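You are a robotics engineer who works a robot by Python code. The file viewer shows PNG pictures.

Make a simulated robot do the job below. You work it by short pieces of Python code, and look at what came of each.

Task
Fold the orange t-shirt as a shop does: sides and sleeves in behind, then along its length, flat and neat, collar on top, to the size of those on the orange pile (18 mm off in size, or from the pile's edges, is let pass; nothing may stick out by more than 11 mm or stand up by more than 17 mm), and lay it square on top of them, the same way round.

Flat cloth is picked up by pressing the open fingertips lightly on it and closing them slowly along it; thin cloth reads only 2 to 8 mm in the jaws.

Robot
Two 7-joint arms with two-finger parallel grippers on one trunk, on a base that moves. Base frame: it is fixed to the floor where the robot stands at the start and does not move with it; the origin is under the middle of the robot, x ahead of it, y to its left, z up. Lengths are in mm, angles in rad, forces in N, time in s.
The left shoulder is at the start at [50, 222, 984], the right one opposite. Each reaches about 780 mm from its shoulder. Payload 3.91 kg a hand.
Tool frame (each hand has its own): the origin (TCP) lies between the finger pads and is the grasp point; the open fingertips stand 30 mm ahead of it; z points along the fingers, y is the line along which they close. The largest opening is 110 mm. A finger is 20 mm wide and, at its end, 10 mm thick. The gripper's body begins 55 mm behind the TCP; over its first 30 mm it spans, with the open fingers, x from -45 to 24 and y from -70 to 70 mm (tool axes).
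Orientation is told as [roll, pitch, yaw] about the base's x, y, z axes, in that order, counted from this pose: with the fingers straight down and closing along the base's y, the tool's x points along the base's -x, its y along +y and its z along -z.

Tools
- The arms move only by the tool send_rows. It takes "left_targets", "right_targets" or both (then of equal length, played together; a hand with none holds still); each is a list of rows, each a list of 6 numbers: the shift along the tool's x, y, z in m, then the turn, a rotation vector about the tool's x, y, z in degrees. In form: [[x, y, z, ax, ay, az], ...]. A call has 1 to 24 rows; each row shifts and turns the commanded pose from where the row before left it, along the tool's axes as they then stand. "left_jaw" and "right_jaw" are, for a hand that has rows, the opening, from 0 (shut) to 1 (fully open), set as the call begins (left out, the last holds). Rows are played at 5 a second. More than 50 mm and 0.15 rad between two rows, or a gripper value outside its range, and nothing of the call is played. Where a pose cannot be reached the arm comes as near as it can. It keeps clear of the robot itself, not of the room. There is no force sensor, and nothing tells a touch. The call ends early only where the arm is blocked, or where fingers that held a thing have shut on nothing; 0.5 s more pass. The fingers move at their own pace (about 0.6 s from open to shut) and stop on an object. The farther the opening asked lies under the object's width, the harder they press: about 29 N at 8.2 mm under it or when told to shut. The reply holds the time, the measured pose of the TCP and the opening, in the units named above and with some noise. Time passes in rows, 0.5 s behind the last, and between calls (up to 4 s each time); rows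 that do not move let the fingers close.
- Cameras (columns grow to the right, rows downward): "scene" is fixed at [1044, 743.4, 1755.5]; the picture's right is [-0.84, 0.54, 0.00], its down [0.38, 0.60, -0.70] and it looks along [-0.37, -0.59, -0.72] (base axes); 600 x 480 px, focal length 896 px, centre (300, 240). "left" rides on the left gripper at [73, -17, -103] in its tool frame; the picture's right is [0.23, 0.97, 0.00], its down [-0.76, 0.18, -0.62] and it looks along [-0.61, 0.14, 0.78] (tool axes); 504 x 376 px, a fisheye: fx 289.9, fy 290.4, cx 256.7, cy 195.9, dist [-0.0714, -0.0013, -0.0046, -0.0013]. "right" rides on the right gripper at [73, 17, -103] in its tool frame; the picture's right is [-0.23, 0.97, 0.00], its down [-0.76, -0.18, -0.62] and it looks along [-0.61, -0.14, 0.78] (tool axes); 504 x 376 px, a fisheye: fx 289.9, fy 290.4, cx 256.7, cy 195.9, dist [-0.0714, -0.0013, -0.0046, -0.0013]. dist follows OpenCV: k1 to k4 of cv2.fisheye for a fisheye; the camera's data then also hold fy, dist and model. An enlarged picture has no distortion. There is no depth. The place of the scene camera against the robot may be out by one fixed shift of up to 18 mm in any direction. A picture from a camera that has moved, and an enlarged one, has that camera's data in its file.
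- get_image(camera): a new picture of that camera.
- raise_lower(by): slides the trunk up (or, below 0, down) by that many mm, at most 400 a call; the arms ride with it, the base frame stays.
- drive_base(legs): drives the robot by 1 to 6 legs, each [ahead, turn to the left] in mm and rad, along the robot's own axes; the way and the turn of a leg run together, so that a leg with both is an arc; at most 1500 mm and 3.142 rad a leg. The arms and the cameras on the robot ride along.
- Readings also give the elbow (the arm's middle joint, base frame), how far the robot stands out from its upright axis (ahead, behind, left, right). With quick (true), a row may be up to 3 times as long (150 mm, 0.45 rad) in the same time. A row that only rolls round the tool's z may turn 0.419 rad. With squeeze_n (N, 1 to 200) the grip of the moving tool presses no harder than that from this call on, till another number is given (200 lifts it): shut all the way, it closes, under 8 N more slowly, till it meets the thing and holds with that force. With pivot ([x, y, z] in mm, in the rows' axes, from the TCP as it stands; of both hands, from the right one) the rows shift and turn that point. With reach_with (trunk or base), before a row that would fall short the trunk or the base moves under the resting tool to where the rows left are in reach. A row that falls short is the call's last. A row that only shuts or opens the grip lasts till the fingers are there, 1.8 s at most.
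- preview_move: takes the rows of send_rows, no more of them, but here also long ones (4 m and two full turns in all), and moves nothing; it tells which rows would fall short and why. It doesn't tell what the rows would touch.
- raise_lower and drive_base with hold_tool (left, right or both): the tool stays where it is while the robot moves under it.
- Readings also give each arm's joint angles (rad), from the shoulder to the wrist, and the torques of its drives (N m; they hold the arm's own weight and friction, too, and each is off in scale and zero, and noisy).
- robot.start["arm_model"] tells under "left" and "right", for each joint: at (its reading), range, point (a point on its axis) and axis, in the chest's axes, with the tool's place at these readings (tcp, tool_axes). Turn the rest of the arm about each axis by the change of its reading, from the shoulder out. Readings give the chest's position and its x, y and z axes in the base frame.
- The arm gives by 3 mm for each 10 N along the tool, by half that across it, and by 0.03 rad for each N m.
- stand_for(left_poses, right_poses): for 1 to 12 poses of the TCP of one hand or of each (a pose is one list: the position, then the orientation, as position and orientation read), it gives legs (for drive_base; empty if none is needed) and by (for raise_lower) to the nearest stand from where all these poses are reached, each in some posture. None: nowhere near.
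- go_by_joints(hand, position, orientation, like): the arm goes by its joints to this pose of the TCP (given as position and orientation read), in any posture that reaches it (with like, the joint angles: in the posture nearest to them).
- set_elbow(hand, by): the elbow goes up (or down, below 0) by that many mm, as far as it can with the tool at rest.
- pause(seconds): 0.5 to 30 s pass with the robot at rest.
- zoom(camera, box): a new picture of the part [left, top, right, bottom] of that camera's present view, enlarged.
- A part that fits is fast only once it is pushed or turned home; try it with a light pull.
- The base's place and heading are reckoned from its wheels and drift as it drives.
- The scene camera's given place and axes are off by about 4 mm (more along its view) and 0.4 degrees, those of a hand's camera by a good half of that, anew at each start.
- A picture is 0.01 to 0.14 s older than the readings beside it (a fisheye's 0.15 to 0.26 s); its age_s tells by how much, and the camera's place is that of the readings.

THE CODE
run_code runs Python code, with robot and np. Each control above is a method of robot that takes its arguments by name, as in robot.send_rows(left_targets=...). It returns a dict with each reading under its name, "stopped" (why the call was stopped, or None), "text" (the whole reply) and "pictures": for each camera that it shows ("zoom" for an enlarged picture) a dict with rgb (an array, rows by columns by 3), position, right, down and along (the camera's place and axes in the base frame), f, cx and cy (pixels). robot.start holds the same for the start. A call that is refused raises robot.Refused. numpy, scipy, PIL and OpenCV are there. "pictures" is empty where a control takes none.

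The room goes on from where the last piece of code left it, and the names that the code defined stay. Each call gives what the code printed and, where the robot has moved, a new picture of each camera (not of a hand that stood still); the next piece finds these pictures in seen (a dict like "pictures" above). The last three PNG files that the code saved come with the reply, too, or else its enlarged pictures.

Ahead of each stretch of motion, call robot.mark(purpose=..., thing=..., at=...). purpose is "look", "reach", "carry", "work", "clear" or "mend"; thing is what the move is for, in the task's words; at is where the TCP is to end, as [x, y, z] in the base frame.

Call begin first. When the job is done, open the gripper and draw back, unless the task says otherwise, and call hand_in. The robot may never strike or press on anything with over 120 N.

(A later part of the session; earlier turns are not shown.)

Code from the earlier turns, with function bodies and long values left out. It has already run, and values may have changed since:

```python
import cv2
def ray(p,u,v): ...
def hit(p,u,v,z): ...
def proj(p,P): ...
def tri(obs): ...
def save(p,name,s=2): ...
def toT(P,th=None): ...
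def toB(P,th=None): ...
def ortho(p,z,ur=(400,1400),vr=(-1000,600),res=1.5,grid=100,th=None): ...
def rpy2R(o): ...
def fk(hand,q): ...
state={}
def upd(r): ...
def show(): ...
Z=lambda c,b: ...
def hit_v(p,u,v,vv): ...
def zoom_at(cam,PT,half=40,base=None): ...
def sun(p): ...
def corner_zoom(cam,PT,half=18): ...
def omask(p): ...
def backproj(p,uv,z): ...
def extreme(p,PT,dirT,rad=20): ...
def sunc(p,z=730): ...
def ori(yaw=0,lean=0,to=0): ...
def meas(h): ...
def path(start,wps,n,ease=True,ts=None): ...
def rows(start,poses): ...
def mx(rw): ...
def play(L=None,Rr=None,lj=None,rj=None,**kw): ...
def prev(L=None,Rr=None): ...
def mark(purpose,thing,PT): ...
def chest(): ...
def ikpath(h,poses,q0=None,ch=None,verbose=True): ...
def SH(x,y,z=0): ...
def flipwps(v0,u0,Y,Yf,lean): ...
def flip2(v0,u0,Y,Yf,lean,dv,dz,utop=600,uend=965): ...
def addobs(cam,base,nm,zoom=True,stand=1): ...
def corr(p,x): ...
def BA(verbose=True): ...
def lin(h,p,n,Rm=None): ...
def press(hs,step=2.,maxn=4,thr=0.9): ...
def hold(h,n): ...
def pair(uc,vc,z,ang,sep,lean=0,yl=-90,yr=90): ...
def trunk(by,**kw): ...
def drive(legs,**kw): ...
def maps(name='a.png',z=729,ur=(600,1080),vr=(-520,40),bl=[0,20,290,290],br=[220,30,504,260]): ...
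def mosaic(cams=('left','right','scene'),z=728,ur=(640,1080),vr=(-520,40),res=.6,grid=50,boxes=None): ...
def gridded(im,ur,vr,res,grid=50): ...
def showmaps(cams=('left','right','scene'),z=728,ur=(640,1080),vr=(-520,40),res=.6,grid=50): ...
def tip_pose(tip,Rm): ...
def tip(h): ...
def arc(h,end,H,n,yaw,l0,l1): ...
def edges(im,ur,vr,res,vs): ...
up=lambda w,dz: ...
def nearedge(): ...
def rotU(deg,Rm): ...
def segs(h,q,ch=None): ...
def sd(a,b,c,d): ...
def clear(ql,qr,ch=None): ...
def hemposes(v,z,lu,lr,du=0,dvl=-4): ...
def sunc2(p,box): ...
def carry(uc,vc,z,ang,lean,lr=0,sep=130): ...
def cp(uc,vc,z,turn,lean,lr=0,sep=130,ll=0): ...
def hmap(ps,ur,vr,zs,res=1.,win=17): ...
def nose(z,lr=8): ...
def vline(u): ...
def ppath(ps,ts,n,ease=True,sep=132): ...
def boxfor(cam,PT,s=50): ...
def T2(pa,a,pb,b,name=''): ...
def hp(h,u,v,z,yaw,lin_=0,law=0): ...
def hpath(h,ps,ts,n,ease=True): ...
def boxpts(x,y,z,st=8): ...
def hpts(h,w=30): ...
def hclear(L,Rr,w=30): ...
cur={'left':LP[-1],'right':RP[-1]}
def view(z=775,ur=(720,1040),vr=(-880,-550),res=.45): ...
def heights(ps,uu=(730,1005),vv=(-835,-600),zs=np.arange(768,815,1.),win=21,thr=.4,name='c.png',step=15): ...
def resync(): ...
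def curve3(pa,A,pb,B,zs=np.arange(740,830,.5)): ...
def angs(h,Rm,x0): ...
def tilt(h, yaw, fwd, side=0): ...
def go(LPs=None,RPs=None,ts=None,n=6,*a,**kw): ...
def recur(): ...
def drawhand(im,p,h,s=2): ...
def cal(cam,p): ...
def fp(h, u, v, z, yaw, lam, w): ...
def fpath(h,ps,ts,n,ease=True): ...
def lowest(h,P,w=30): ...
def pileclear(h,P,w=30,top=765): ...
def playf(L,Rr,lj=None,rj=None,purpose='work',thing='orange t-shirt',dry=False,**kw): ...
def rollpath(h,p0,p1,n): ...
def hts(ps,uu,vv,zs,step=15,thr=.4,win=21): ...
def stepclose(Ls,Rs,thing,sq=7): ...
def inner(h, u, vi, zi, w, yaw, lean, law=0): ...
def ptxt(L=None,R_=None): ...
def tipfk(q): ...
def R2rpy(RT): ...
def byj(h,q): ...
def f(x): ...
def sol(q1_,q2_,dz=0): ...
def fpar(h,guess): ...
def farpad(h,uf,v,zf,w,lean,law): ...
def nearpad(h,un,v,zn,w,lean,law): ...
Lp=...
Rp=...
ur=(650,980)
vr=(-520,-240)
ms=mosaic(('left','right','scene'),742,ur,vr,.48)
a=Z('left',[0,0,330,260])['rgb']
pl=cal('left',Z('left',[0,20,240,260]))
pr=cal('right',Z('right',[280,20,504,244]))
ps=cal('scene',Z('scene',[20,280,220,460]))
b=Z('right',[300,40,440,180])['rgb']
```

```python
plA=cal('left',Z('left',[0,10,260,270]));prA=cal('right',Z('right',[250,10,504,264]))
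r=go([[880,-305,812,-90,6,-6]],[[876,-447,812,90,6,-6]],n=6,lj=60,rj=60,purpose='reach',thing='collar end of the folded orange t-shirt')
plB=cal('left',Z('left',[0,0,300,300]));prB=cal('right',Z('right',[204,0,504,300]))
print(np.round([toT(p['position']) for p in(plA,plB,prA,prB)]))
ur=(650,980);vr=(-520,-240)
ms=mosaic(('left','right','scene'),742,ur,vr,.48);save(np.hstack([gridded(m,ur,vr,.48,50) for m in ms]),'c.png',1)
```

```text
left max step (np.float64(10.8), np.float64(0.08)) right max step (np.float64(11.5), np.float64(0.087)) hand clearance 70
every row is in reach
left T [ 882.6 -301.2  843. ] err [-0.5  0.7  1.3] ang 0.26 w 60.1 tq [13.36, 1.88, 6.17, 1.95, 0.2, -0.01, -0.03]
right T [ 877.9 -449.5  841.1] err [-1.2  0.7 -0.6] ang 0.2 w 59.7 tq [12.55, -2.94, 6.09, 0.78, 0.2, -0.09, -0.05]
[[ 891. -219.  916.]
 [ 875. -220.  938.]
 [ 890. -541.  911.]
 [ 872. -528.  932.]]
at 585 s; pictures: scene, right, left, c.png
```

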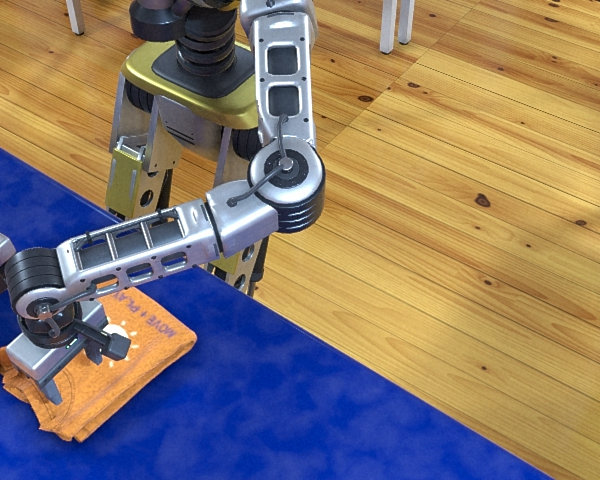

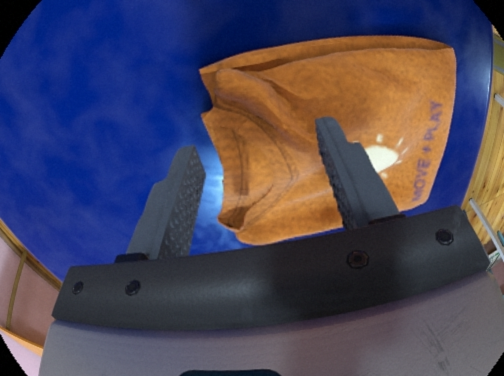

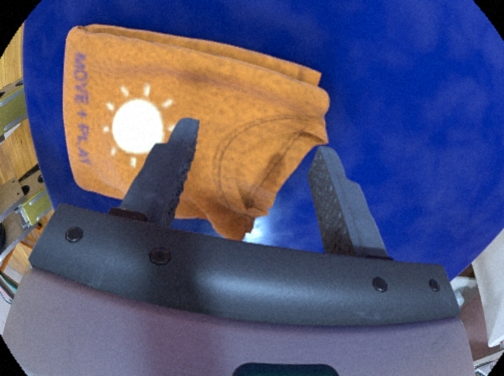

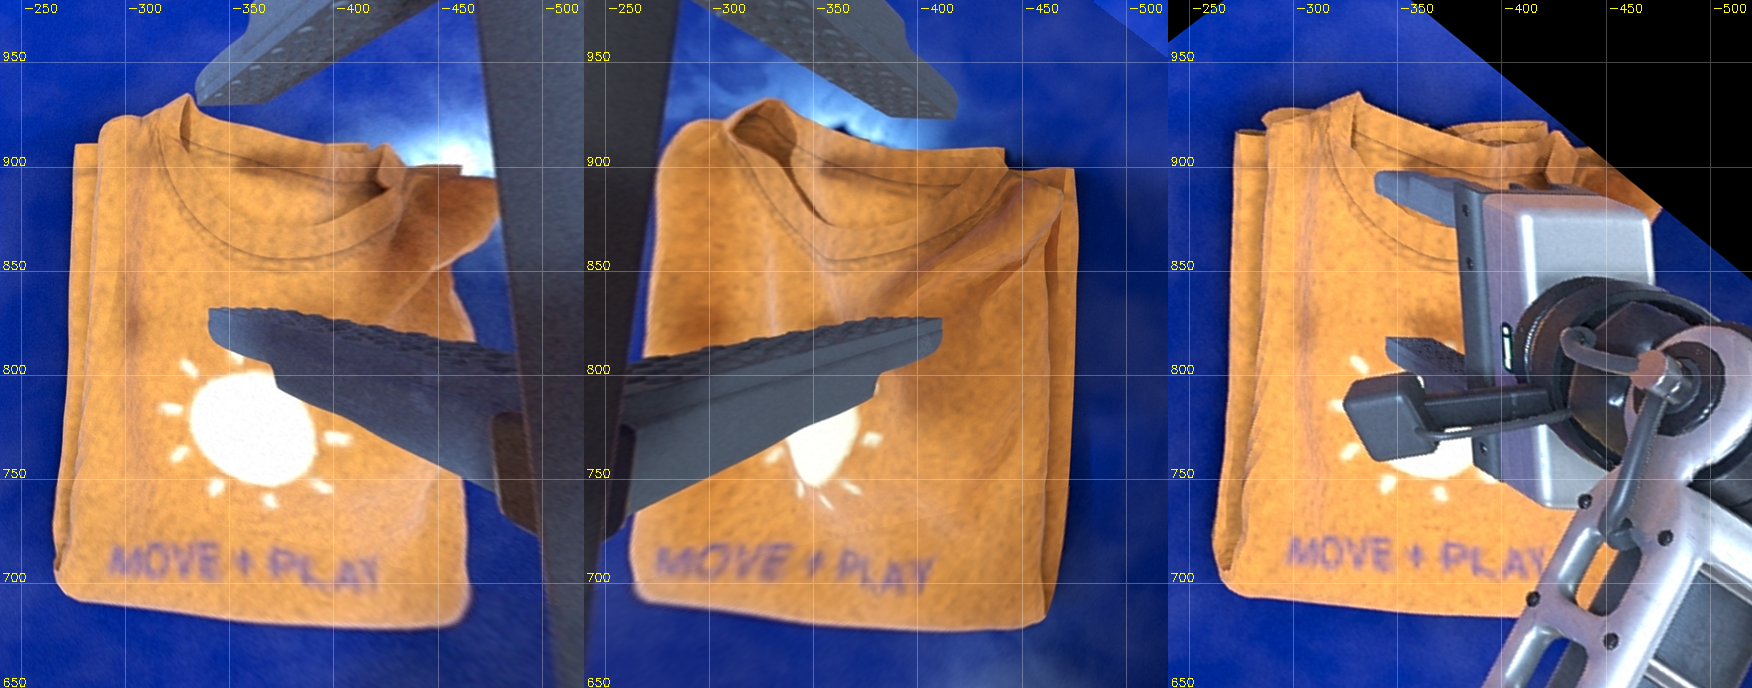

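```python
from scipy.ndimage import map_coordinates, gaussian_filter
def vol(p,ur,vr,zs,res):
    out=[];q=dict(p);rgb=p['rgb'].astype(np.float32)
    isc=((rgb[...,0]>rgb[...,2]*1.25+8)|(rgb.min(2)>170)).astype(np.uint8)*255
    q['rgb']=np.dstack([p['rgb'][...,0],p['rgb'][...,1],isc])
    for z in zs:
        im=ortho(q,z,ur,vr,res,0).astype(np.float32);m=cv2.erode((im[...,2]>200).astype(np.uint8),np.ones((3,3))).astype(np.float32)
        g=np.log(im[...,:2].mean(2)+10);b=lambda s:cv2.GaussianBlur(g*m,(0,0),s/res)/(cv2.GaussianBlur(m,(0,0),s/res)+1e-4)
        d=(b(.9)-b(3.5))*m;d=np.clip(d,-.04,.04);out.append(np.stack([d,m]))
    return np.array(out)
def sgm(pairs,ur,vr,zs,res=1.,win=13,step=4,lam=.05):
    zs=np.array(zs);dz=zs[1]-zs[0];V={}
    for pr_ in pairs:
        for p in pr_:
            if id(p) not in V: V[id(p)]=vol(p,ur,vr,zs,res)
    S=0
    for a,b in pairs:
        A,B=V[id(a)],V[id(b)];m=A[:,1]*B[:,1];X=np.stack([A[:,0]*B[:,0]*m,A[:,0]**2*m,B[:,0]**2*m,m],1)
        X=np.stack([[cv2.blur(x,(step,win))[::step,::step] for x in xx] for xx in X]);best=None
        for sl in(-.5,-.25,0,.25,.5):
            T=0
            for k in(-1,0,1):
                sh=int(round(sl*k*step*res/dz));T=T+np.roll(np.roll(X,-k,3),-sh,0)
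            n=T[:,0]/np.sqrt(T[:,1]*T[:,2]+1e-12)*np.clip(T[:,3]/3,0,1)-.1*abs(sl);best=n if best is None else np.maximum(best,n)
        S=S+best
    S=S/len(pairs);Cst=-np.transpose(S,(1,2,0));n=len(zs);P=np.minimum(lam*np.abs(zs[:,None]-zs[None])**1.2,1.0)
    tot=np.zeros_like(Cst)
    for ax in(0,1):
        for d in(1,-1):
            Cc=np.moveaxis(Cst,ax,0)[::d];L=np.zeros_like(Cc);L[0]=Cc[0]
            for i in range(1,len(Cc)):
                mm=(L[i-1][:,None,:]+P[None]).min(2);L[i]=Cc[i]+mm-mm.min(1,keepdims=True)
            tot+=np.moveaxis(L[::d],0,ax)
    k=tot.argmin(2);return zs[k],-np.take_along_axis(Cst,k[...,None],2)[...,0]
def showh(hm,cs,ur,vr,step=4,every=3,thr=.3):
    js=list(range(1,hm.shape[1],every));print('   ',' '.join('%4d'%(vr[1]-j*step) for j in js))
    for i in range(1,hm.shape[0],every): print('%3d'%(ur[1]-i*step),' '.join('%4d'%hm[i,j] if cs[i,j]>thr else '   .' for j in js))
ur=(672,936);vr=(-484,-260)
hm,cs=sgm([(plB,prB),(plA,prA),(plA,prB),(plB,prA)],ur,vr,np.arange(726,776,1.));showh(hm,cs,ur,vr,thr=.2)
```

```text
-264 -276 -288 -300 -312 -324 -336 -348 -360 -372 -384 -396 -408 -420 -432 -444 -456 -468 -480
932    .    .    .    .    .    .    .    .    .    .    .    .    .    .    .    .    .    .    .
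920    .    .    .    .    .    .  736    .    .    .    .    .    .    .    .    .    .    .    .
908    .    .  741    .    .  743    .    .  739  740    .    .    .    .    .    .    .    .    .
896    .    .  749  729  742  741  740  741  743  745  745  740  743  741  739    .    .    .    .
884    .    .  748  728  742  740  740  742  744  746  746  744  746  747  744  742  753    .    .
872    .    .  749  729  741  739  740  742  743  745  749  748  747  747  745  727  752    .    .
860    .    .  749  727  740  739  740  741  743  750  751  752  750  753  734  727    .  726    .
848    .    .  750  727  739  739  744  740  743  753  753  758  759  734  738  734    .    .    .
836    .    .  748  728  740  734  744  744  744  748  752  758  762  744  741  740  741    .    .
824    .    .  751    .  728  730    .    .    .    .    .    .    .  739  739    .    .    .    .
812    .    .    .    .    .  727    .    .  748    .    .    .    .    .    .    .    .    .    .
800    .    .    .    .    .    .    .    .  746  749    .  754    .    .    .    .    .    .    .
788    .    .    .    .    .    .    .  737    .  751  752  754    .    .  731    .    .    .    .
776    .    .    .    .    .    .  738  737    .  756  754  757  744    .    .    .    .    .    .
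764    .    .    .    .    .  738  739  741  751  757  757  759  743  756  756    .    .    .    .
752    .    .    .    .  738  738  740  743  750  756  755  755  744  742  755  742    .    .    .
740    .    .  753  752  745  741  740  742  749  749  752  753  749    .  744  742  733    .    .
728    .    .  752  730  747  745  743  743  745  748  749  752  750  748  747  749  732    .    .
716    .    .  727    .    .  733  730  745  737    .  750  737  750  750  749  749  731    .    .
704    .    .    .    .  751  750  750  748  747  748  751  753  752  752  743  743  731    .    .
692    .    .    .    .  739  739  738  744  739  740  748  746  743    .  735    .  731    .    .
680    .    .    .    .    .  726    .    .    .  738    .  736  737    .    .    .    .    .    .
at 585 s; pictures: none, as the robot has not moved
```

```python
r=go([[880,-296,815,-90,8,-6]],[[883,-432,765,90,5,2]],n=5,rj=0,purpose='work',thing='right shoulder of the orange t-shirt')
r=go(None,[[884,-428,738,90,4,4]],n=4,purpose='work',thing='right shoulder of the orange t-shirt')
a=Z('right',[180,20,400,220])['rgb']
r=go(None,[[903,-428,737.5,90,4,6]],n=5,purpose='work',thing='right shoulder of the orange t-shirt')
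b=Z('right',[180,20,400,220])['rgb'];save(np.hstack([np.rot90(a,-1),np.rot90(b,-1)]),'b.png',1.4)
ur=(650,980);vr=(-520,-240)
ms=mosaic(('left','right','scene'),742,ur,vr,.48);save(np.hstack([gridded(m,ur,vr,.48,50) for m in ms]),'c.png',1)
```

```text
left max step (np.float64(2.8), np.float64(0.009)) right max step (np.float64(13.1), np.float64(0.037)) hand clearance 66
every row is in reach
left T [ 883.1 -291.3  844.6] err [-0.   0.5  0.1] ang 0.2 w 60.1 tq [13.19, 1.83, 6.0, 1.78, 0.26, 0.08, 0.0]
right T [ 881.6 -434.4  793.6] err [-0.3  0.2 -1.3] ang 0.25 w 31.4 tq [12.28, -2.67, 5.62, 0.82, -0.12, 0.15, 0.01]
right max step (np.float64(8.6), np.float64(0.012)) hand clearance 61
every row is in reach
right T [ 880.7 -429.8  767.1] err [-1.3  0.3 -0.8] ang 0.29 w 0.0 tq [12.42, -3.51, 4.35, 1.05, -0.18, -0.06, 0.01]
right max step (np.float64(4.8), np.float64(0.009)) hand clearance 61
every row is in reach
right T [ 899.3 -429.8  766.9] err [-0.5  0.3 -0.4] ang 0.22 w 0.0 tq [12.02, -2.96, 4.0, 0.86, -0.2, 0.03, 0.05]
at 589 s; pictures: scene, right, left, b.png, c.png
```

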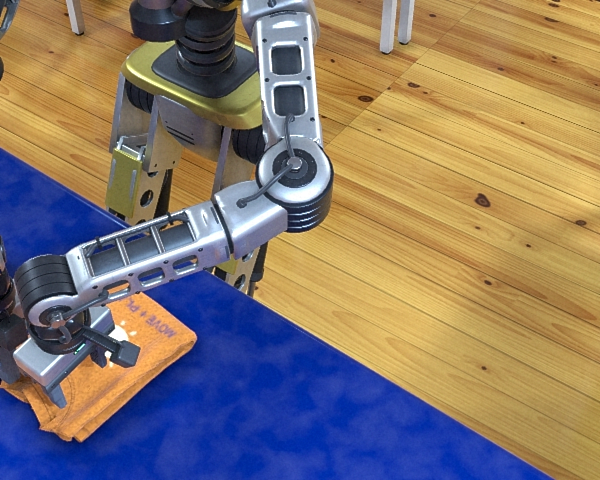

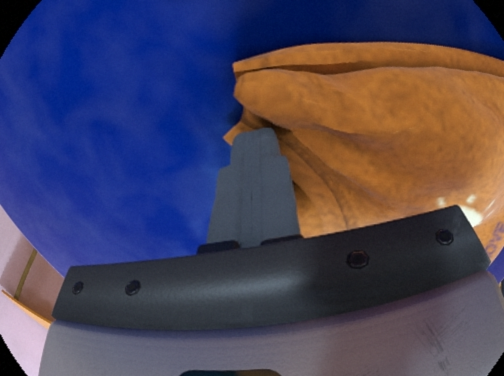

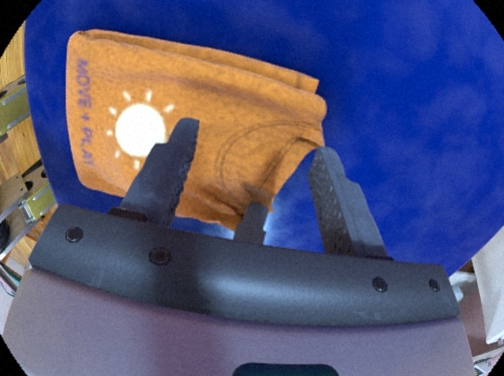

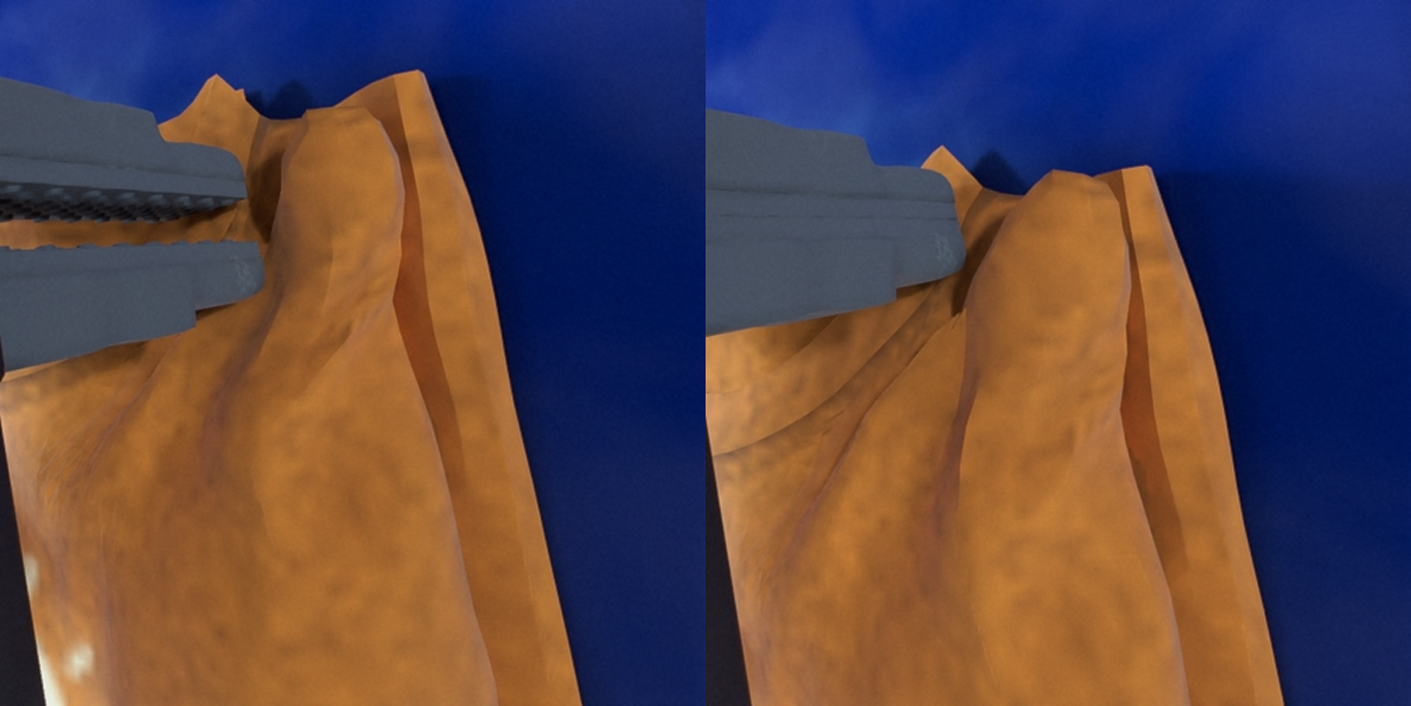

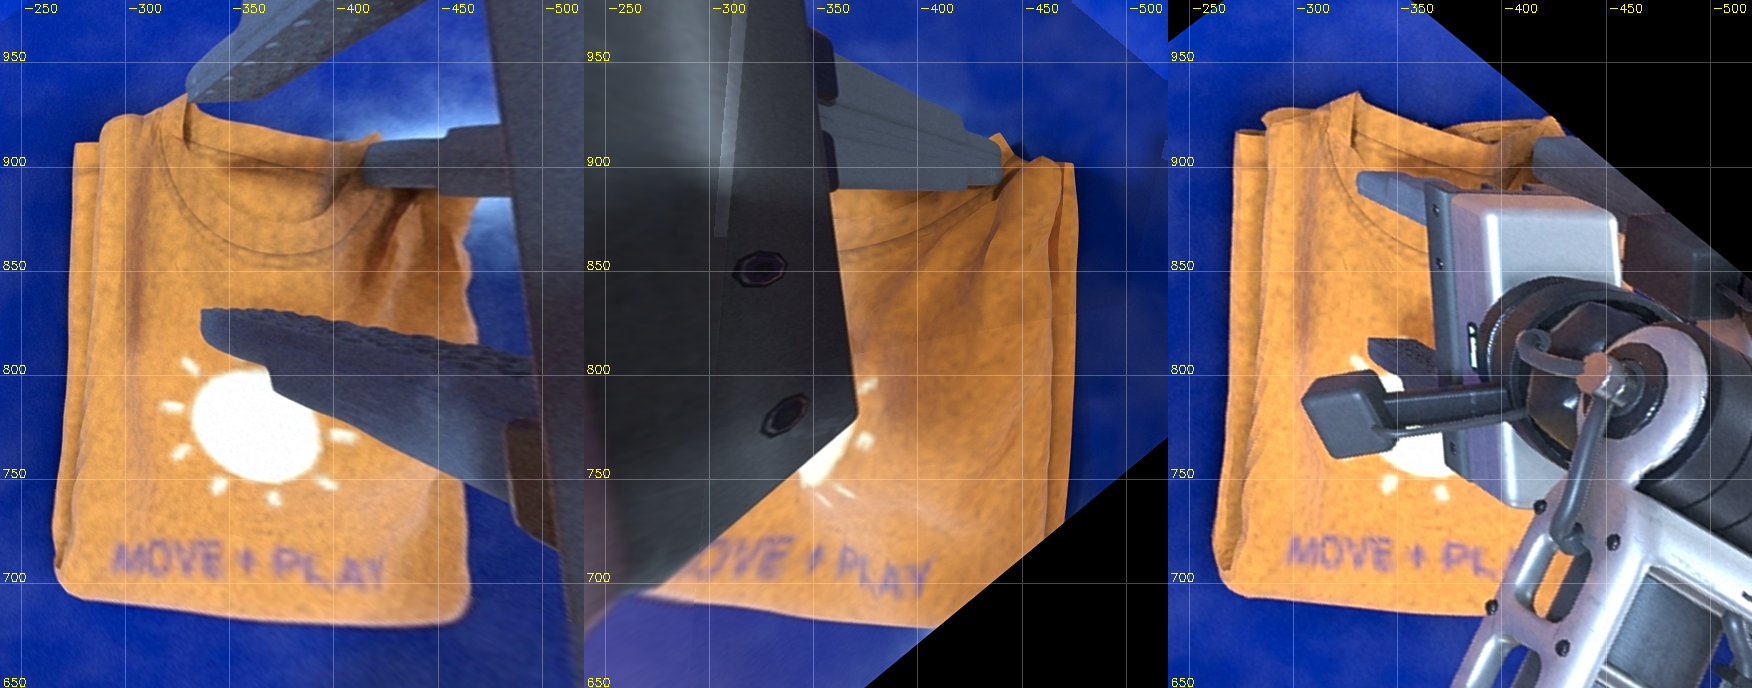

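```python
r=go([[880,-285,820,-90,10,-6]],[[903,-428,758,90,4,6],[860,-416,785,90,4,3],[800,-404,775,90,3,0]],ts=None,n=8,rj=50,purpose='work',thing='hump of the folded orange t-shirt') if False else None
r=go([[880,-293,817,-90,9,-6],[880,-280,822,-90,11,-6],[880,-272,825,-90,12,-6]],[[903,-428,762,90,4,6],[855,-416,788,90,4,3],[800,-402,776,90,3,0]],n=9,purpose='work',thing='hump of the folded orange t-shirt',rj=None)
r=go(None,[[800,-402,765,90,3,0],[800,-402,739,90,3,0]],ts=[0,1,2],n=8,rj=48,squeeze_n=12,purpose='work',thing='hump of the folded orange t-shirt')
a=Z('right',[130,0,470,260])['rgb'];b=Z('left',[40,0,340,260])['rgb'];save(np.hstack([np.rot90(b,1),np.rot90(a,-1)]),'b.png',1.4)
```

```text
left max step (np.float64(7.7), np.float64(0.018)) right max step (np.float64(29.0), np.float64(0.028)) hand clearance 61
every row is in reach
left T [ 882.5 -265.9  854.5] err [-0.6 -0.2  0.3] ang 0.21 w 60.1 tq [12.87, 2.51, 5.67, 1.9, 0.24, 0.03, 0.08]
right T [ 798.8 -403.2  805.7] err [-1.2  0.3 -0.3] ang 0.12 w 0.0 tq [10.8, -2.72, 7.22, 0.85, 0.14, 0.07, -0.06]
right max step (np.float64(7.7), np.float64(0.0)) hand clearance 62
every row is in reach
right T [ 799.6 -403.3  769.1] err [-0.4  0.2  0.1] ang 0.12 w 47.9 tq [9.96, -4.36, 5.87, 0.76, 0.15, 0.12, -0.06]
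at 594 s; pictures: scene, right, left, b.png
```

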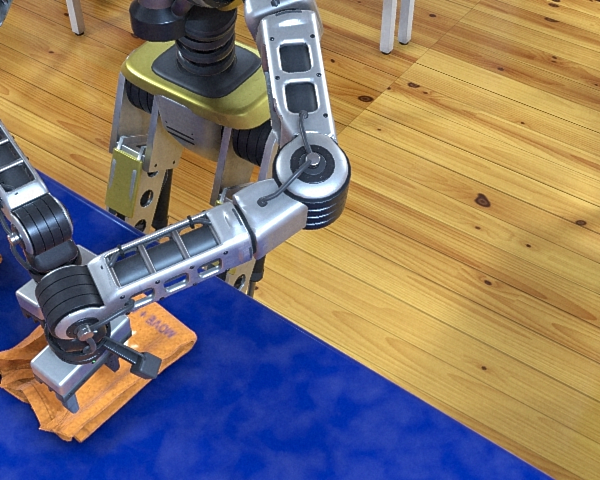

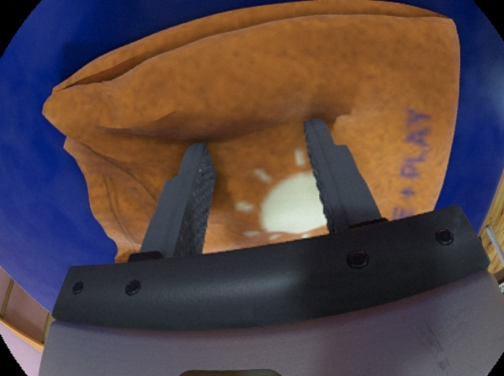

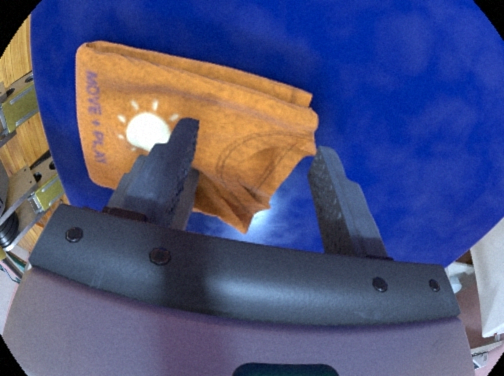

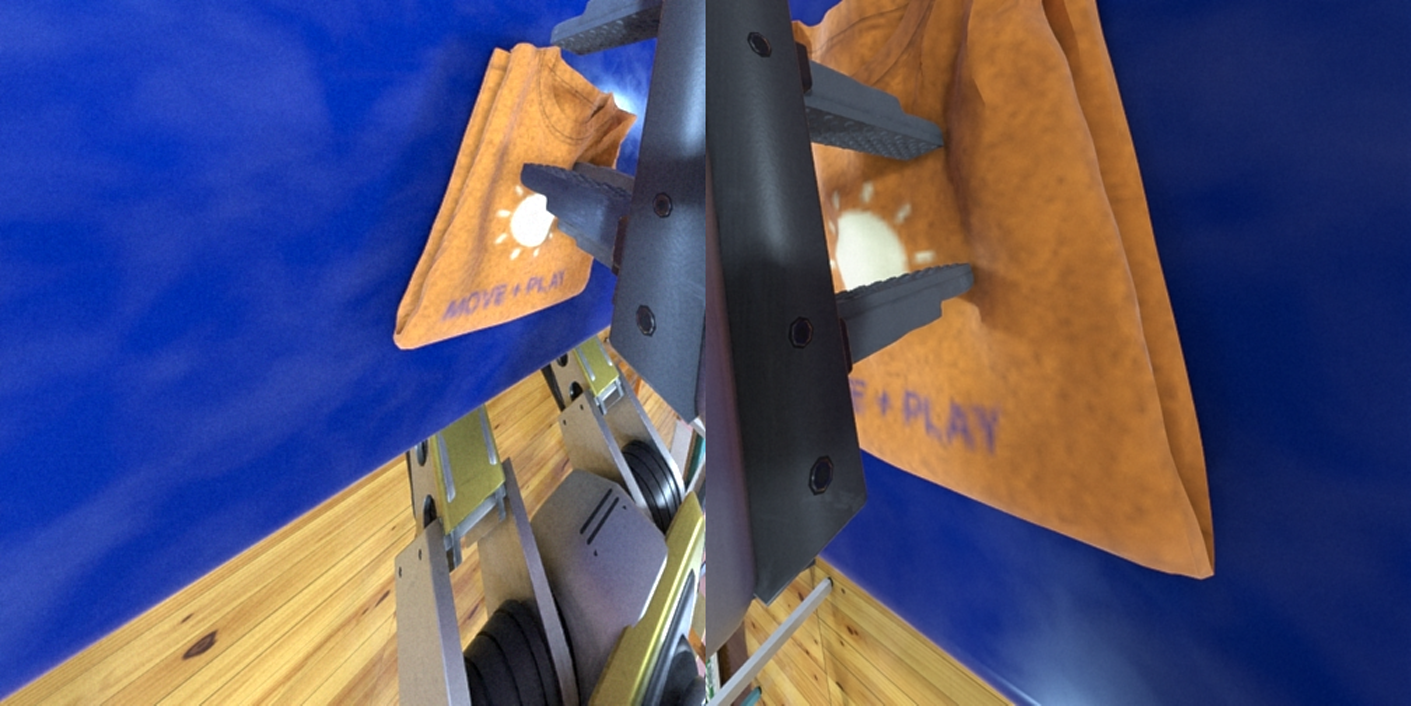

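```python
r=go([[880,-275,824,-90,12,-6],[880,-290,825,-90,8,-6],[884,-305,826,-90,5,-6]],[[800,-402,775,90,3,0],[838,-425,812,90,4,-3],[880,-447,826,90,5,-6]],n=9,rj=62,lj=62,purpose='reach',thing='collar end of the folded orange t-shirt')
plC=cal('left',Z('left',[20,0,340,280]));prC=cal('right',Z('right',[170,0,490,280]))
ur=(672,936);vr=(-484,-260)
hm,cs=sgm([(plC,prC)],ur,vr,np.arange(726,776,1.));showh(hm,cs,ur,vr,thr=.2)
ur=(650,980);vr=(-520,-240)
ms=mosaic(('left','right','scene'),742,ur,vr,.48);save(np.hstack([gridded(m,ur,vr,.48,50) for m in ms]),'c.png',1)
```

```text
left max step (np.float64(8.7), np.float64(0.038)) right max step (np.float64(30.4), np.float64(0.03)) hand clearance 59
every row is in reach
left T [ 887.1 -302.3  856.6] err [-0.   0.1  0.9] ang 0.17 w 63.0 tq [12.96, 2.02, 6.09, 2.09, 0.19, 0.0, 0.06]
right T [ 882.3 -449.3  855.7] err [-0.8  0.3 -0. ] ang 0.29 w 62.0 tq [13.22, -1.58, 5.52, 1.1, 0.03, 0.1, 0.02]
    -264 -276 -288 -300 -312 -324 -336 -348 -360 -372 -384 -396 -408 -420 -432 -444 -456 -468 -480
932    .    .    .    .    .    .    .    .    .    .    .    .    .    .    .    .    .    .    .
920    .    .    .  735  747  739  736  738    .    .    .    .    .    .    .    .    .    .    .
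908    .    .  741  750  747  727  740  738  743  745  748  741  737  737  730  759    .    .    .
896    .    .  748  750  743  741  740  741  743  745  746  741  740  742  751  750  751  743    .
884    .  741  748  750  743  739  740  743  745  745  745  744  743  770  750  750  749  735    .
872    .  741  748  749  740  739  739  742  745  748  747  752  738  749  750  731  729  735    .
860    .  741  749  751  740  738  739  740  742  751  753  752  752  752  753  733  728  735    .
848    .  741  749  743  740  738  740  740  741  750  754  752  752  751  751  755  744  733    .
836    .  741  748  749  740  738  742  743  745  753  754  751  750  752  757  732  742  732    .
824    .    .  750  750  740  738  742    .    .    .    .    .    .  745  757  740  737  734    .
812    .    .  727  726    .    .    .    .    .    .    .    .    .    .    .    .    .  733    .
800    .    .    .    .    .    .    .    .    .    .    .    .    .    .    .    .    .    .    .
788    .    .    .    .    .    .    .    .    .  727  748    .    .    .    .    .    .    .    .
776    .    .    .    .    .    .    .    .    .  751  749  750  753    .    .    .    .    .    .
764    .    .    .    .    .    .  739  740  749  753  749  749  733  752  756    .    .    .    .
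752    .    .    .    .  738  741  740  742  771  753  748  748  749  753  755  741    .    .    .
740    .    .  751  730  747  747  740  742  749  748  752  748  748  750  750  738  730  730    .
728    .  746  747  738  746  745  745  742  744  750  747  749  749  746  747  736  742  735    .
716    .  736  730  729    .  731  728  745  735  730  727  730  730  749  749  749  728  736    .
704    .    .  739  729  751  741    .  747  747  750  748  752  751  751  750  743  728  736    .
692    .    .  729  736  738  736  726  743  736  734  733  734  740  741  743  732  728    .    .
680    .    .    .    .    .  726  727  736    .  728  727  729  732  734    .  726  729    .    .
at 597 s; pictures: scene, right, left, c.png
```

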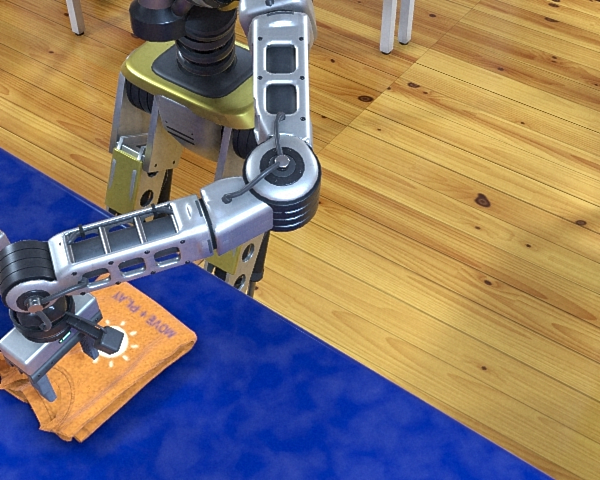

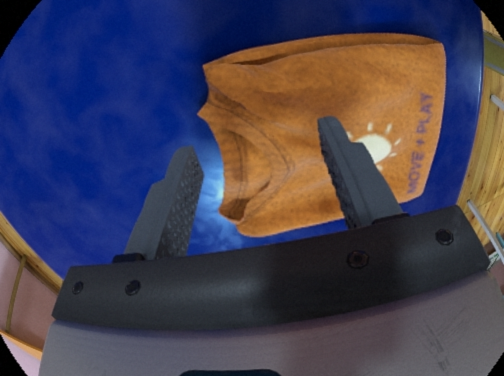

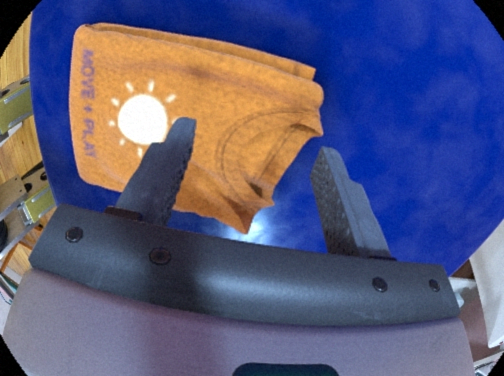

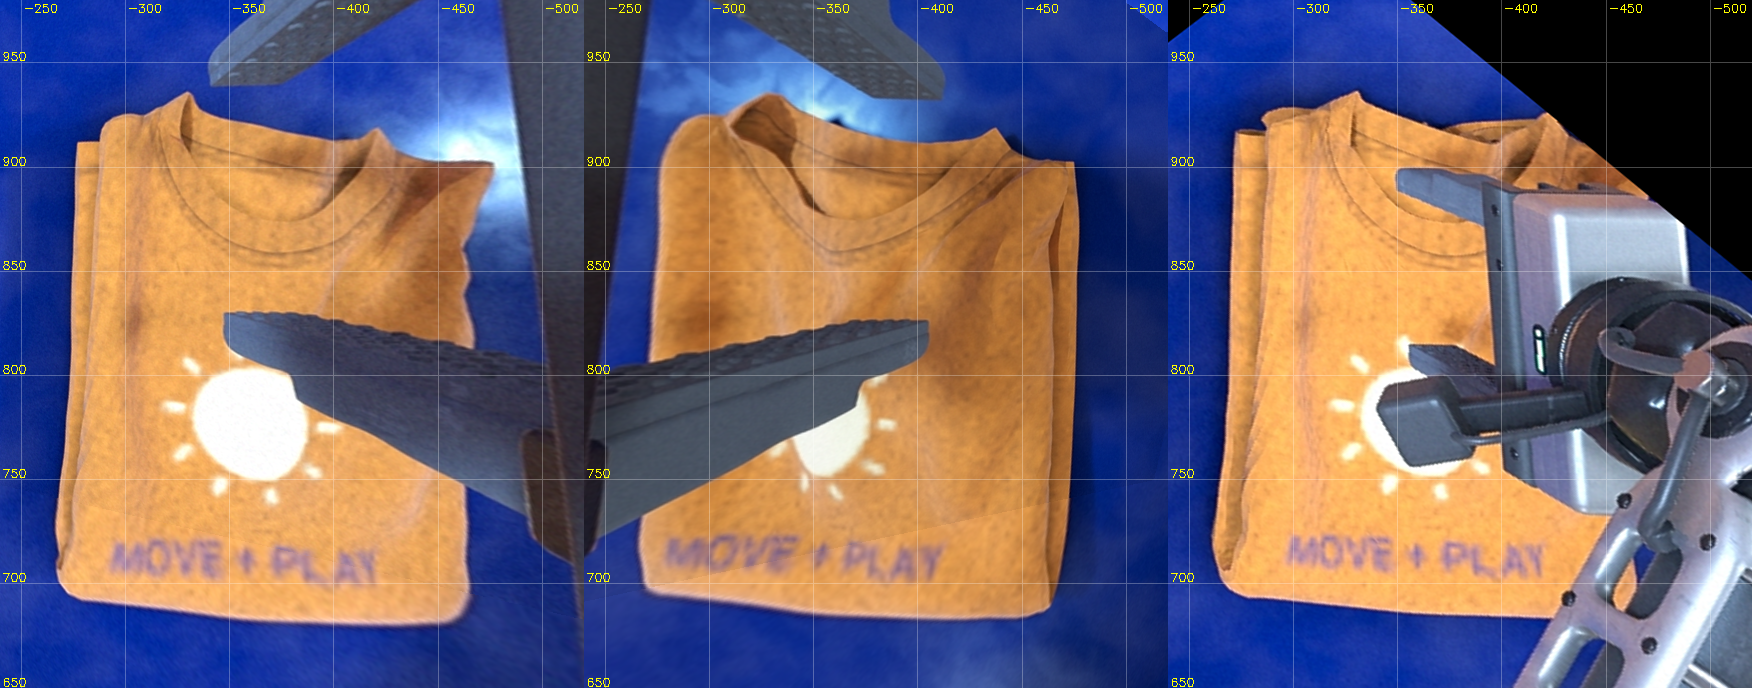

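```python
mark('reach','collar end of the folded orange t-shirt',[903,-311,760])
trunk(-200,hold_tool='both');print(state['left_joint angles'],state['right_joint angles'],chest()[0])
PL=nearpad('left',870,-311,733.2,68,4,-6);PR=nearpad('right',862,-443,733.9,66,4,-6.2);print(PL,PR)
r=go([[900,-310,775,-90,4,-6],PL],[[893,-444,775,90,4,-6],PR],n=9,lj=68,rj=66,purpose='reach',thing='collar end of the folded orange t-shirt')
a=Z('left',[130,30,400,260])['rgb'];b=Z('right',[110,30,380,260])['rgb'];save(np.hstack([a,b]),'b.png',1.4)
save(Z('scene',[0,330,150,470])['rgb'],'a.png',1.4)
```

```text
left [ 886.9 -302.   857.1] [-0.2  0.4  1.4] 63.0
right [ 882.5 -449.8  856.5] [-0.7 -0.2  0.8] 62.0
[1.497, 0.707, -1.19, 1.4, 1.599, -1.918, -0.881] [1.648, -0.133, -1.388, 0.88, 1.658, -1.731, -0.503] [ 397.21857913 -546.38507519  967.3       ]
[903.8137444425213, -311, 729.6460322488998, -90, 4, -6] [894.8069818110864, -443, 730.3360212617013, 90, 4, -6.2]
left max step (np.float64(14.7), np.float64(0.005)) right max step (np.float64(14.4), np.float64(0.005)) hand clearance 52
every row is in reach
left T [ 906.9 -308.   760. ] err [-0.1  0.9  0.6] ang 0.03 w 68.0 tq [13.56, 0.11, 5.81, 1.19, 0.13, -0.02, 0.03]
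right T [ 896.7 -444.8  760.5] err [-1.4  0.3  0.4] ang 0.25 w 66.0 tq [13.12, 0.0, 5.52, 0.12, 0.07, -0.11, -0.05]
at 602 s; pictures: scene, right, left, b.png, a.png
```

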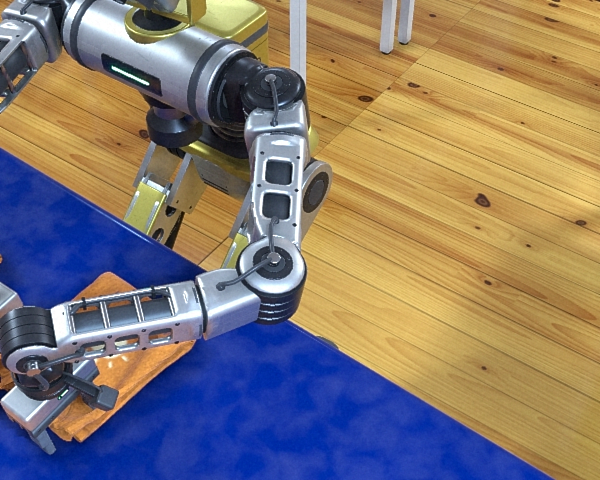

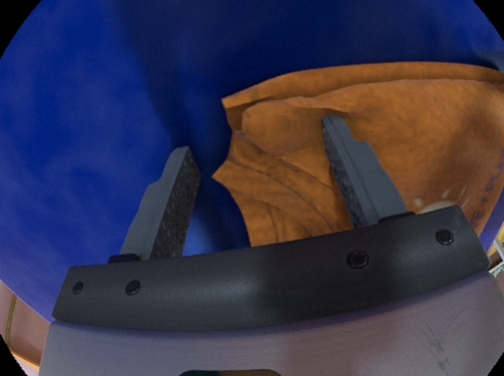

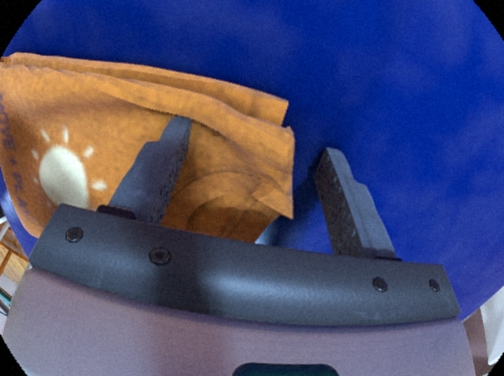

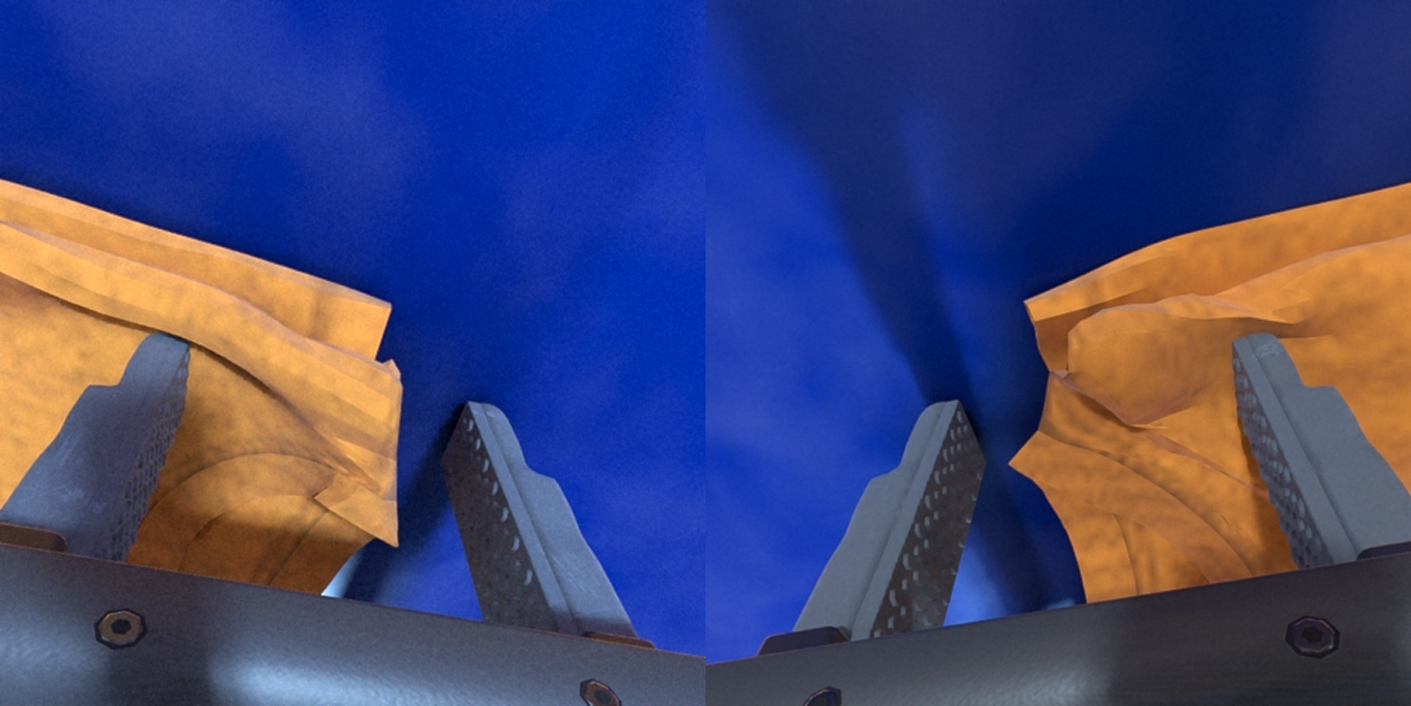

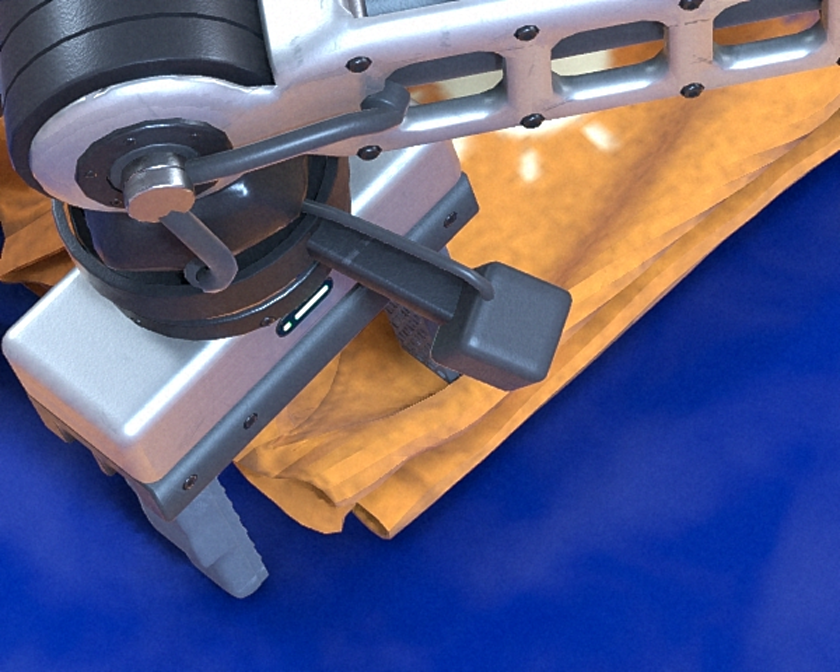

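```python
def st(h,w,law):
    return nearpad(h,870 if h=='left' else 862,-311 if h=='left' else -443,732.8 if h=='left' else 733.5,w,4,law)
seq=[(50,55,-7.5),(35,40,-10),(20,26,-13),(0,14,-13)]
Ls=[(j,st('left',w,l)) for j,w,l in seq];Rs=[(j,st('right',w,l)) for j,w,l in seq]
def stepclose2(Ls,Rs,thing,purpose,sq=7):
    for a,b in zip(Ls,Rs):
        L=hpath('left',[cur['left'],a[1]],[0,1],2,False);Rr=hpath('right',[cur['right'],b[1]],[0,1],2,False)
        mark(purpose,thing,L[-1][0]);r=play(L,Rr,a[0],b[0],squeeze_n=sq);cur['left']=list(a[1]);cur['right']=list(b[1])
        if r['stopped']: break
    return r
r=stepclose2(Ls[:2],Rs[:2],'collar end of the folded orange t-shirt','reach')
a=Z('left',[150,30,380,240])['rgb'];b=Z('right',[130,30,360,240])['rgb'];save(np.hstack([a,b]),'b.png',1.4)
save(Z('scene',[0,340,140,470])['rgb'],'a.png',1.4)
```

```text
left T [ 900.6 -308.8  759.7] err [-0.6  0.1  0.8] ang 0.22 w 56.4 tq [14.67, -0.16, 5.71, 0.88, 0.15, -0.06, 0.04]
right T [ 892.5 -444.8  759.4] err [-0.6  0.3 -0.2] ang 0.18 w 54.1 tq [13.04, 0.34, 5.96, 0.3, 0.09, -0.03, 0.03]
left T [ 894.3 -308.8  759.7] err [-0.6  0.1  0.9] ang 0.19 w 41.6 tq [14.36, 0.43, 5.6, 0.86, 0.13, -0.15, -0.05]
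right T [ 886.  -445.2  759.2] err [-0.9 -0.1 -0.3] ang 0.1 w 39.3 tq [13.3, -1.21, 5.89, 0.38, 0.18, -0.16, -0.04]
at 604 s; pictures: scene, right, left, b.png, a.png
```

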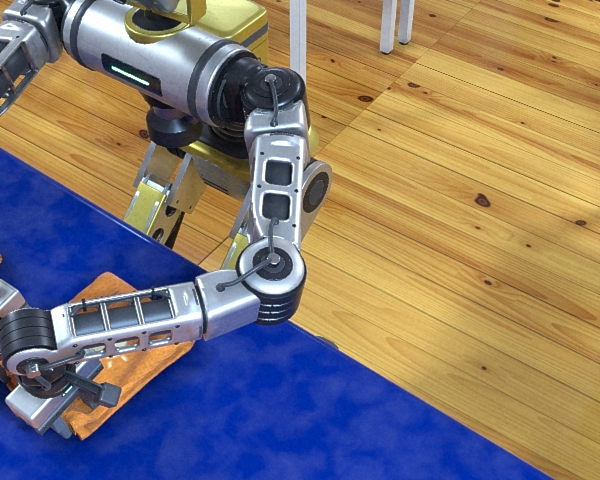

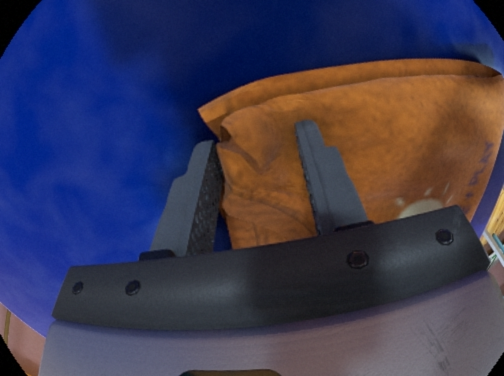

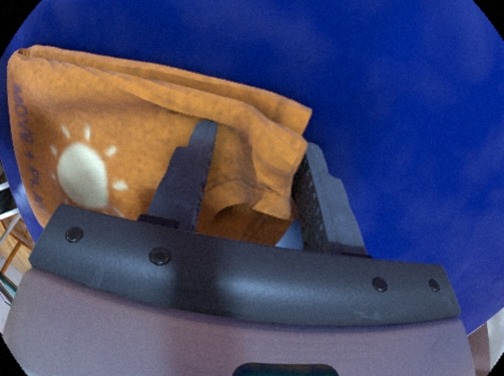

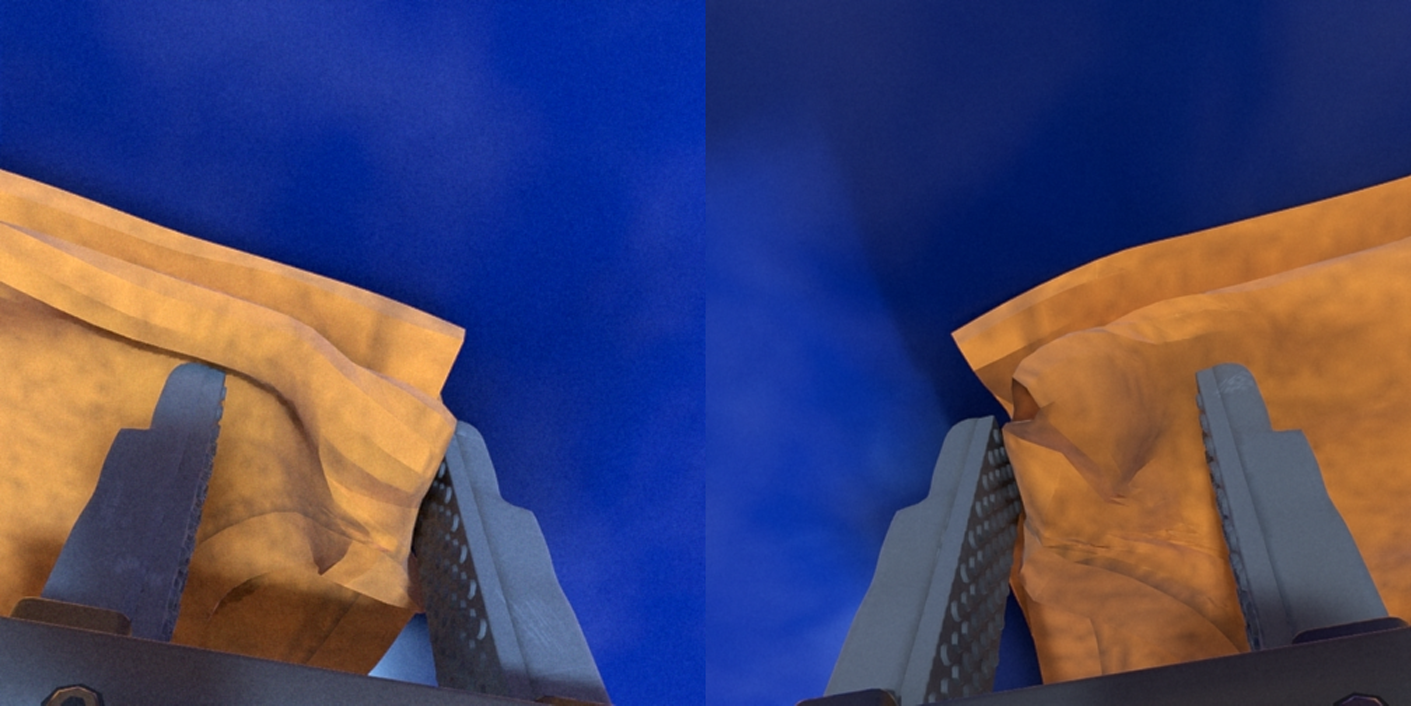

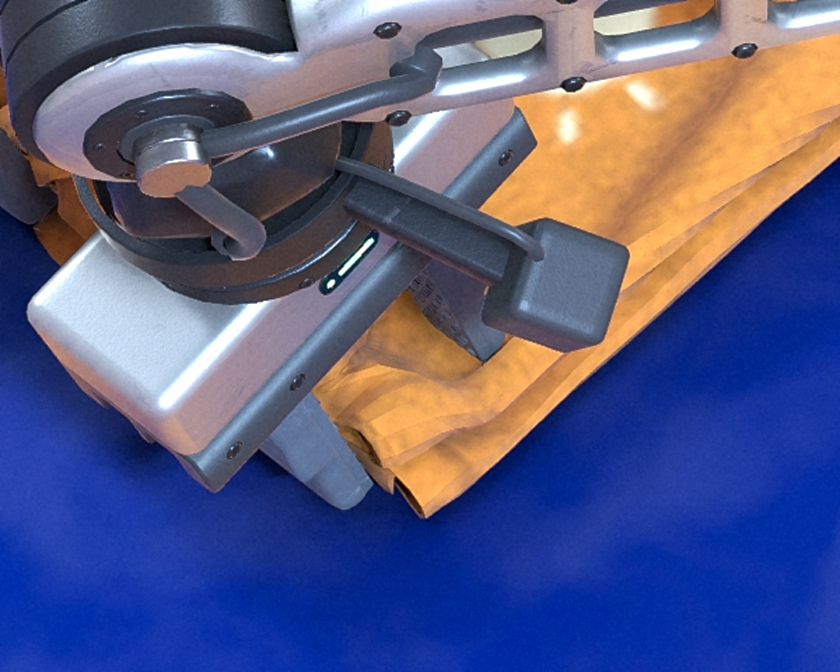

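```python
Ls=[(j,st('left',w,l)) for j,w,l in[(20,26,-14),(0,14,-14)]];Rs=[(j,st('right',w,l)) for j,w,l in[(20,25,-14),(0,14,-14)]]
Ls[0][1][2]-=.8;Rs[0][1][2]-=.6
r=stepclose2(Ls[:1],Rs[:1],'collar end of the folded orange t-shirt','reach')
a=Z('left',[170,40,360,220])['rgb'];b=Z('right',[150,40,340,220])['rgb'];save(np.hstack([a,b]),'b.png',1.4)
save(Z('scene',[10,350,130,460])['rgb'],'a.png',1.4)
```

```text
left T [ 889.5 -308.9  758.7] err [-0.4  0.   0.8] ang 0.12 w 25.1 tq [14.46, 1.31, 5.58, 1.09, 0.27, -0.21, -0.02]
right T [ 880.8 -444.6  759.2] err [-0.6  0.5  0.3] ang 0.14 w 22.4 tq [12.12, -0.19, 5.19, 0.49, 0.28, 0.01, -0.03]
at 606 s; pictures: scene, right, left, b.png, a.png
```

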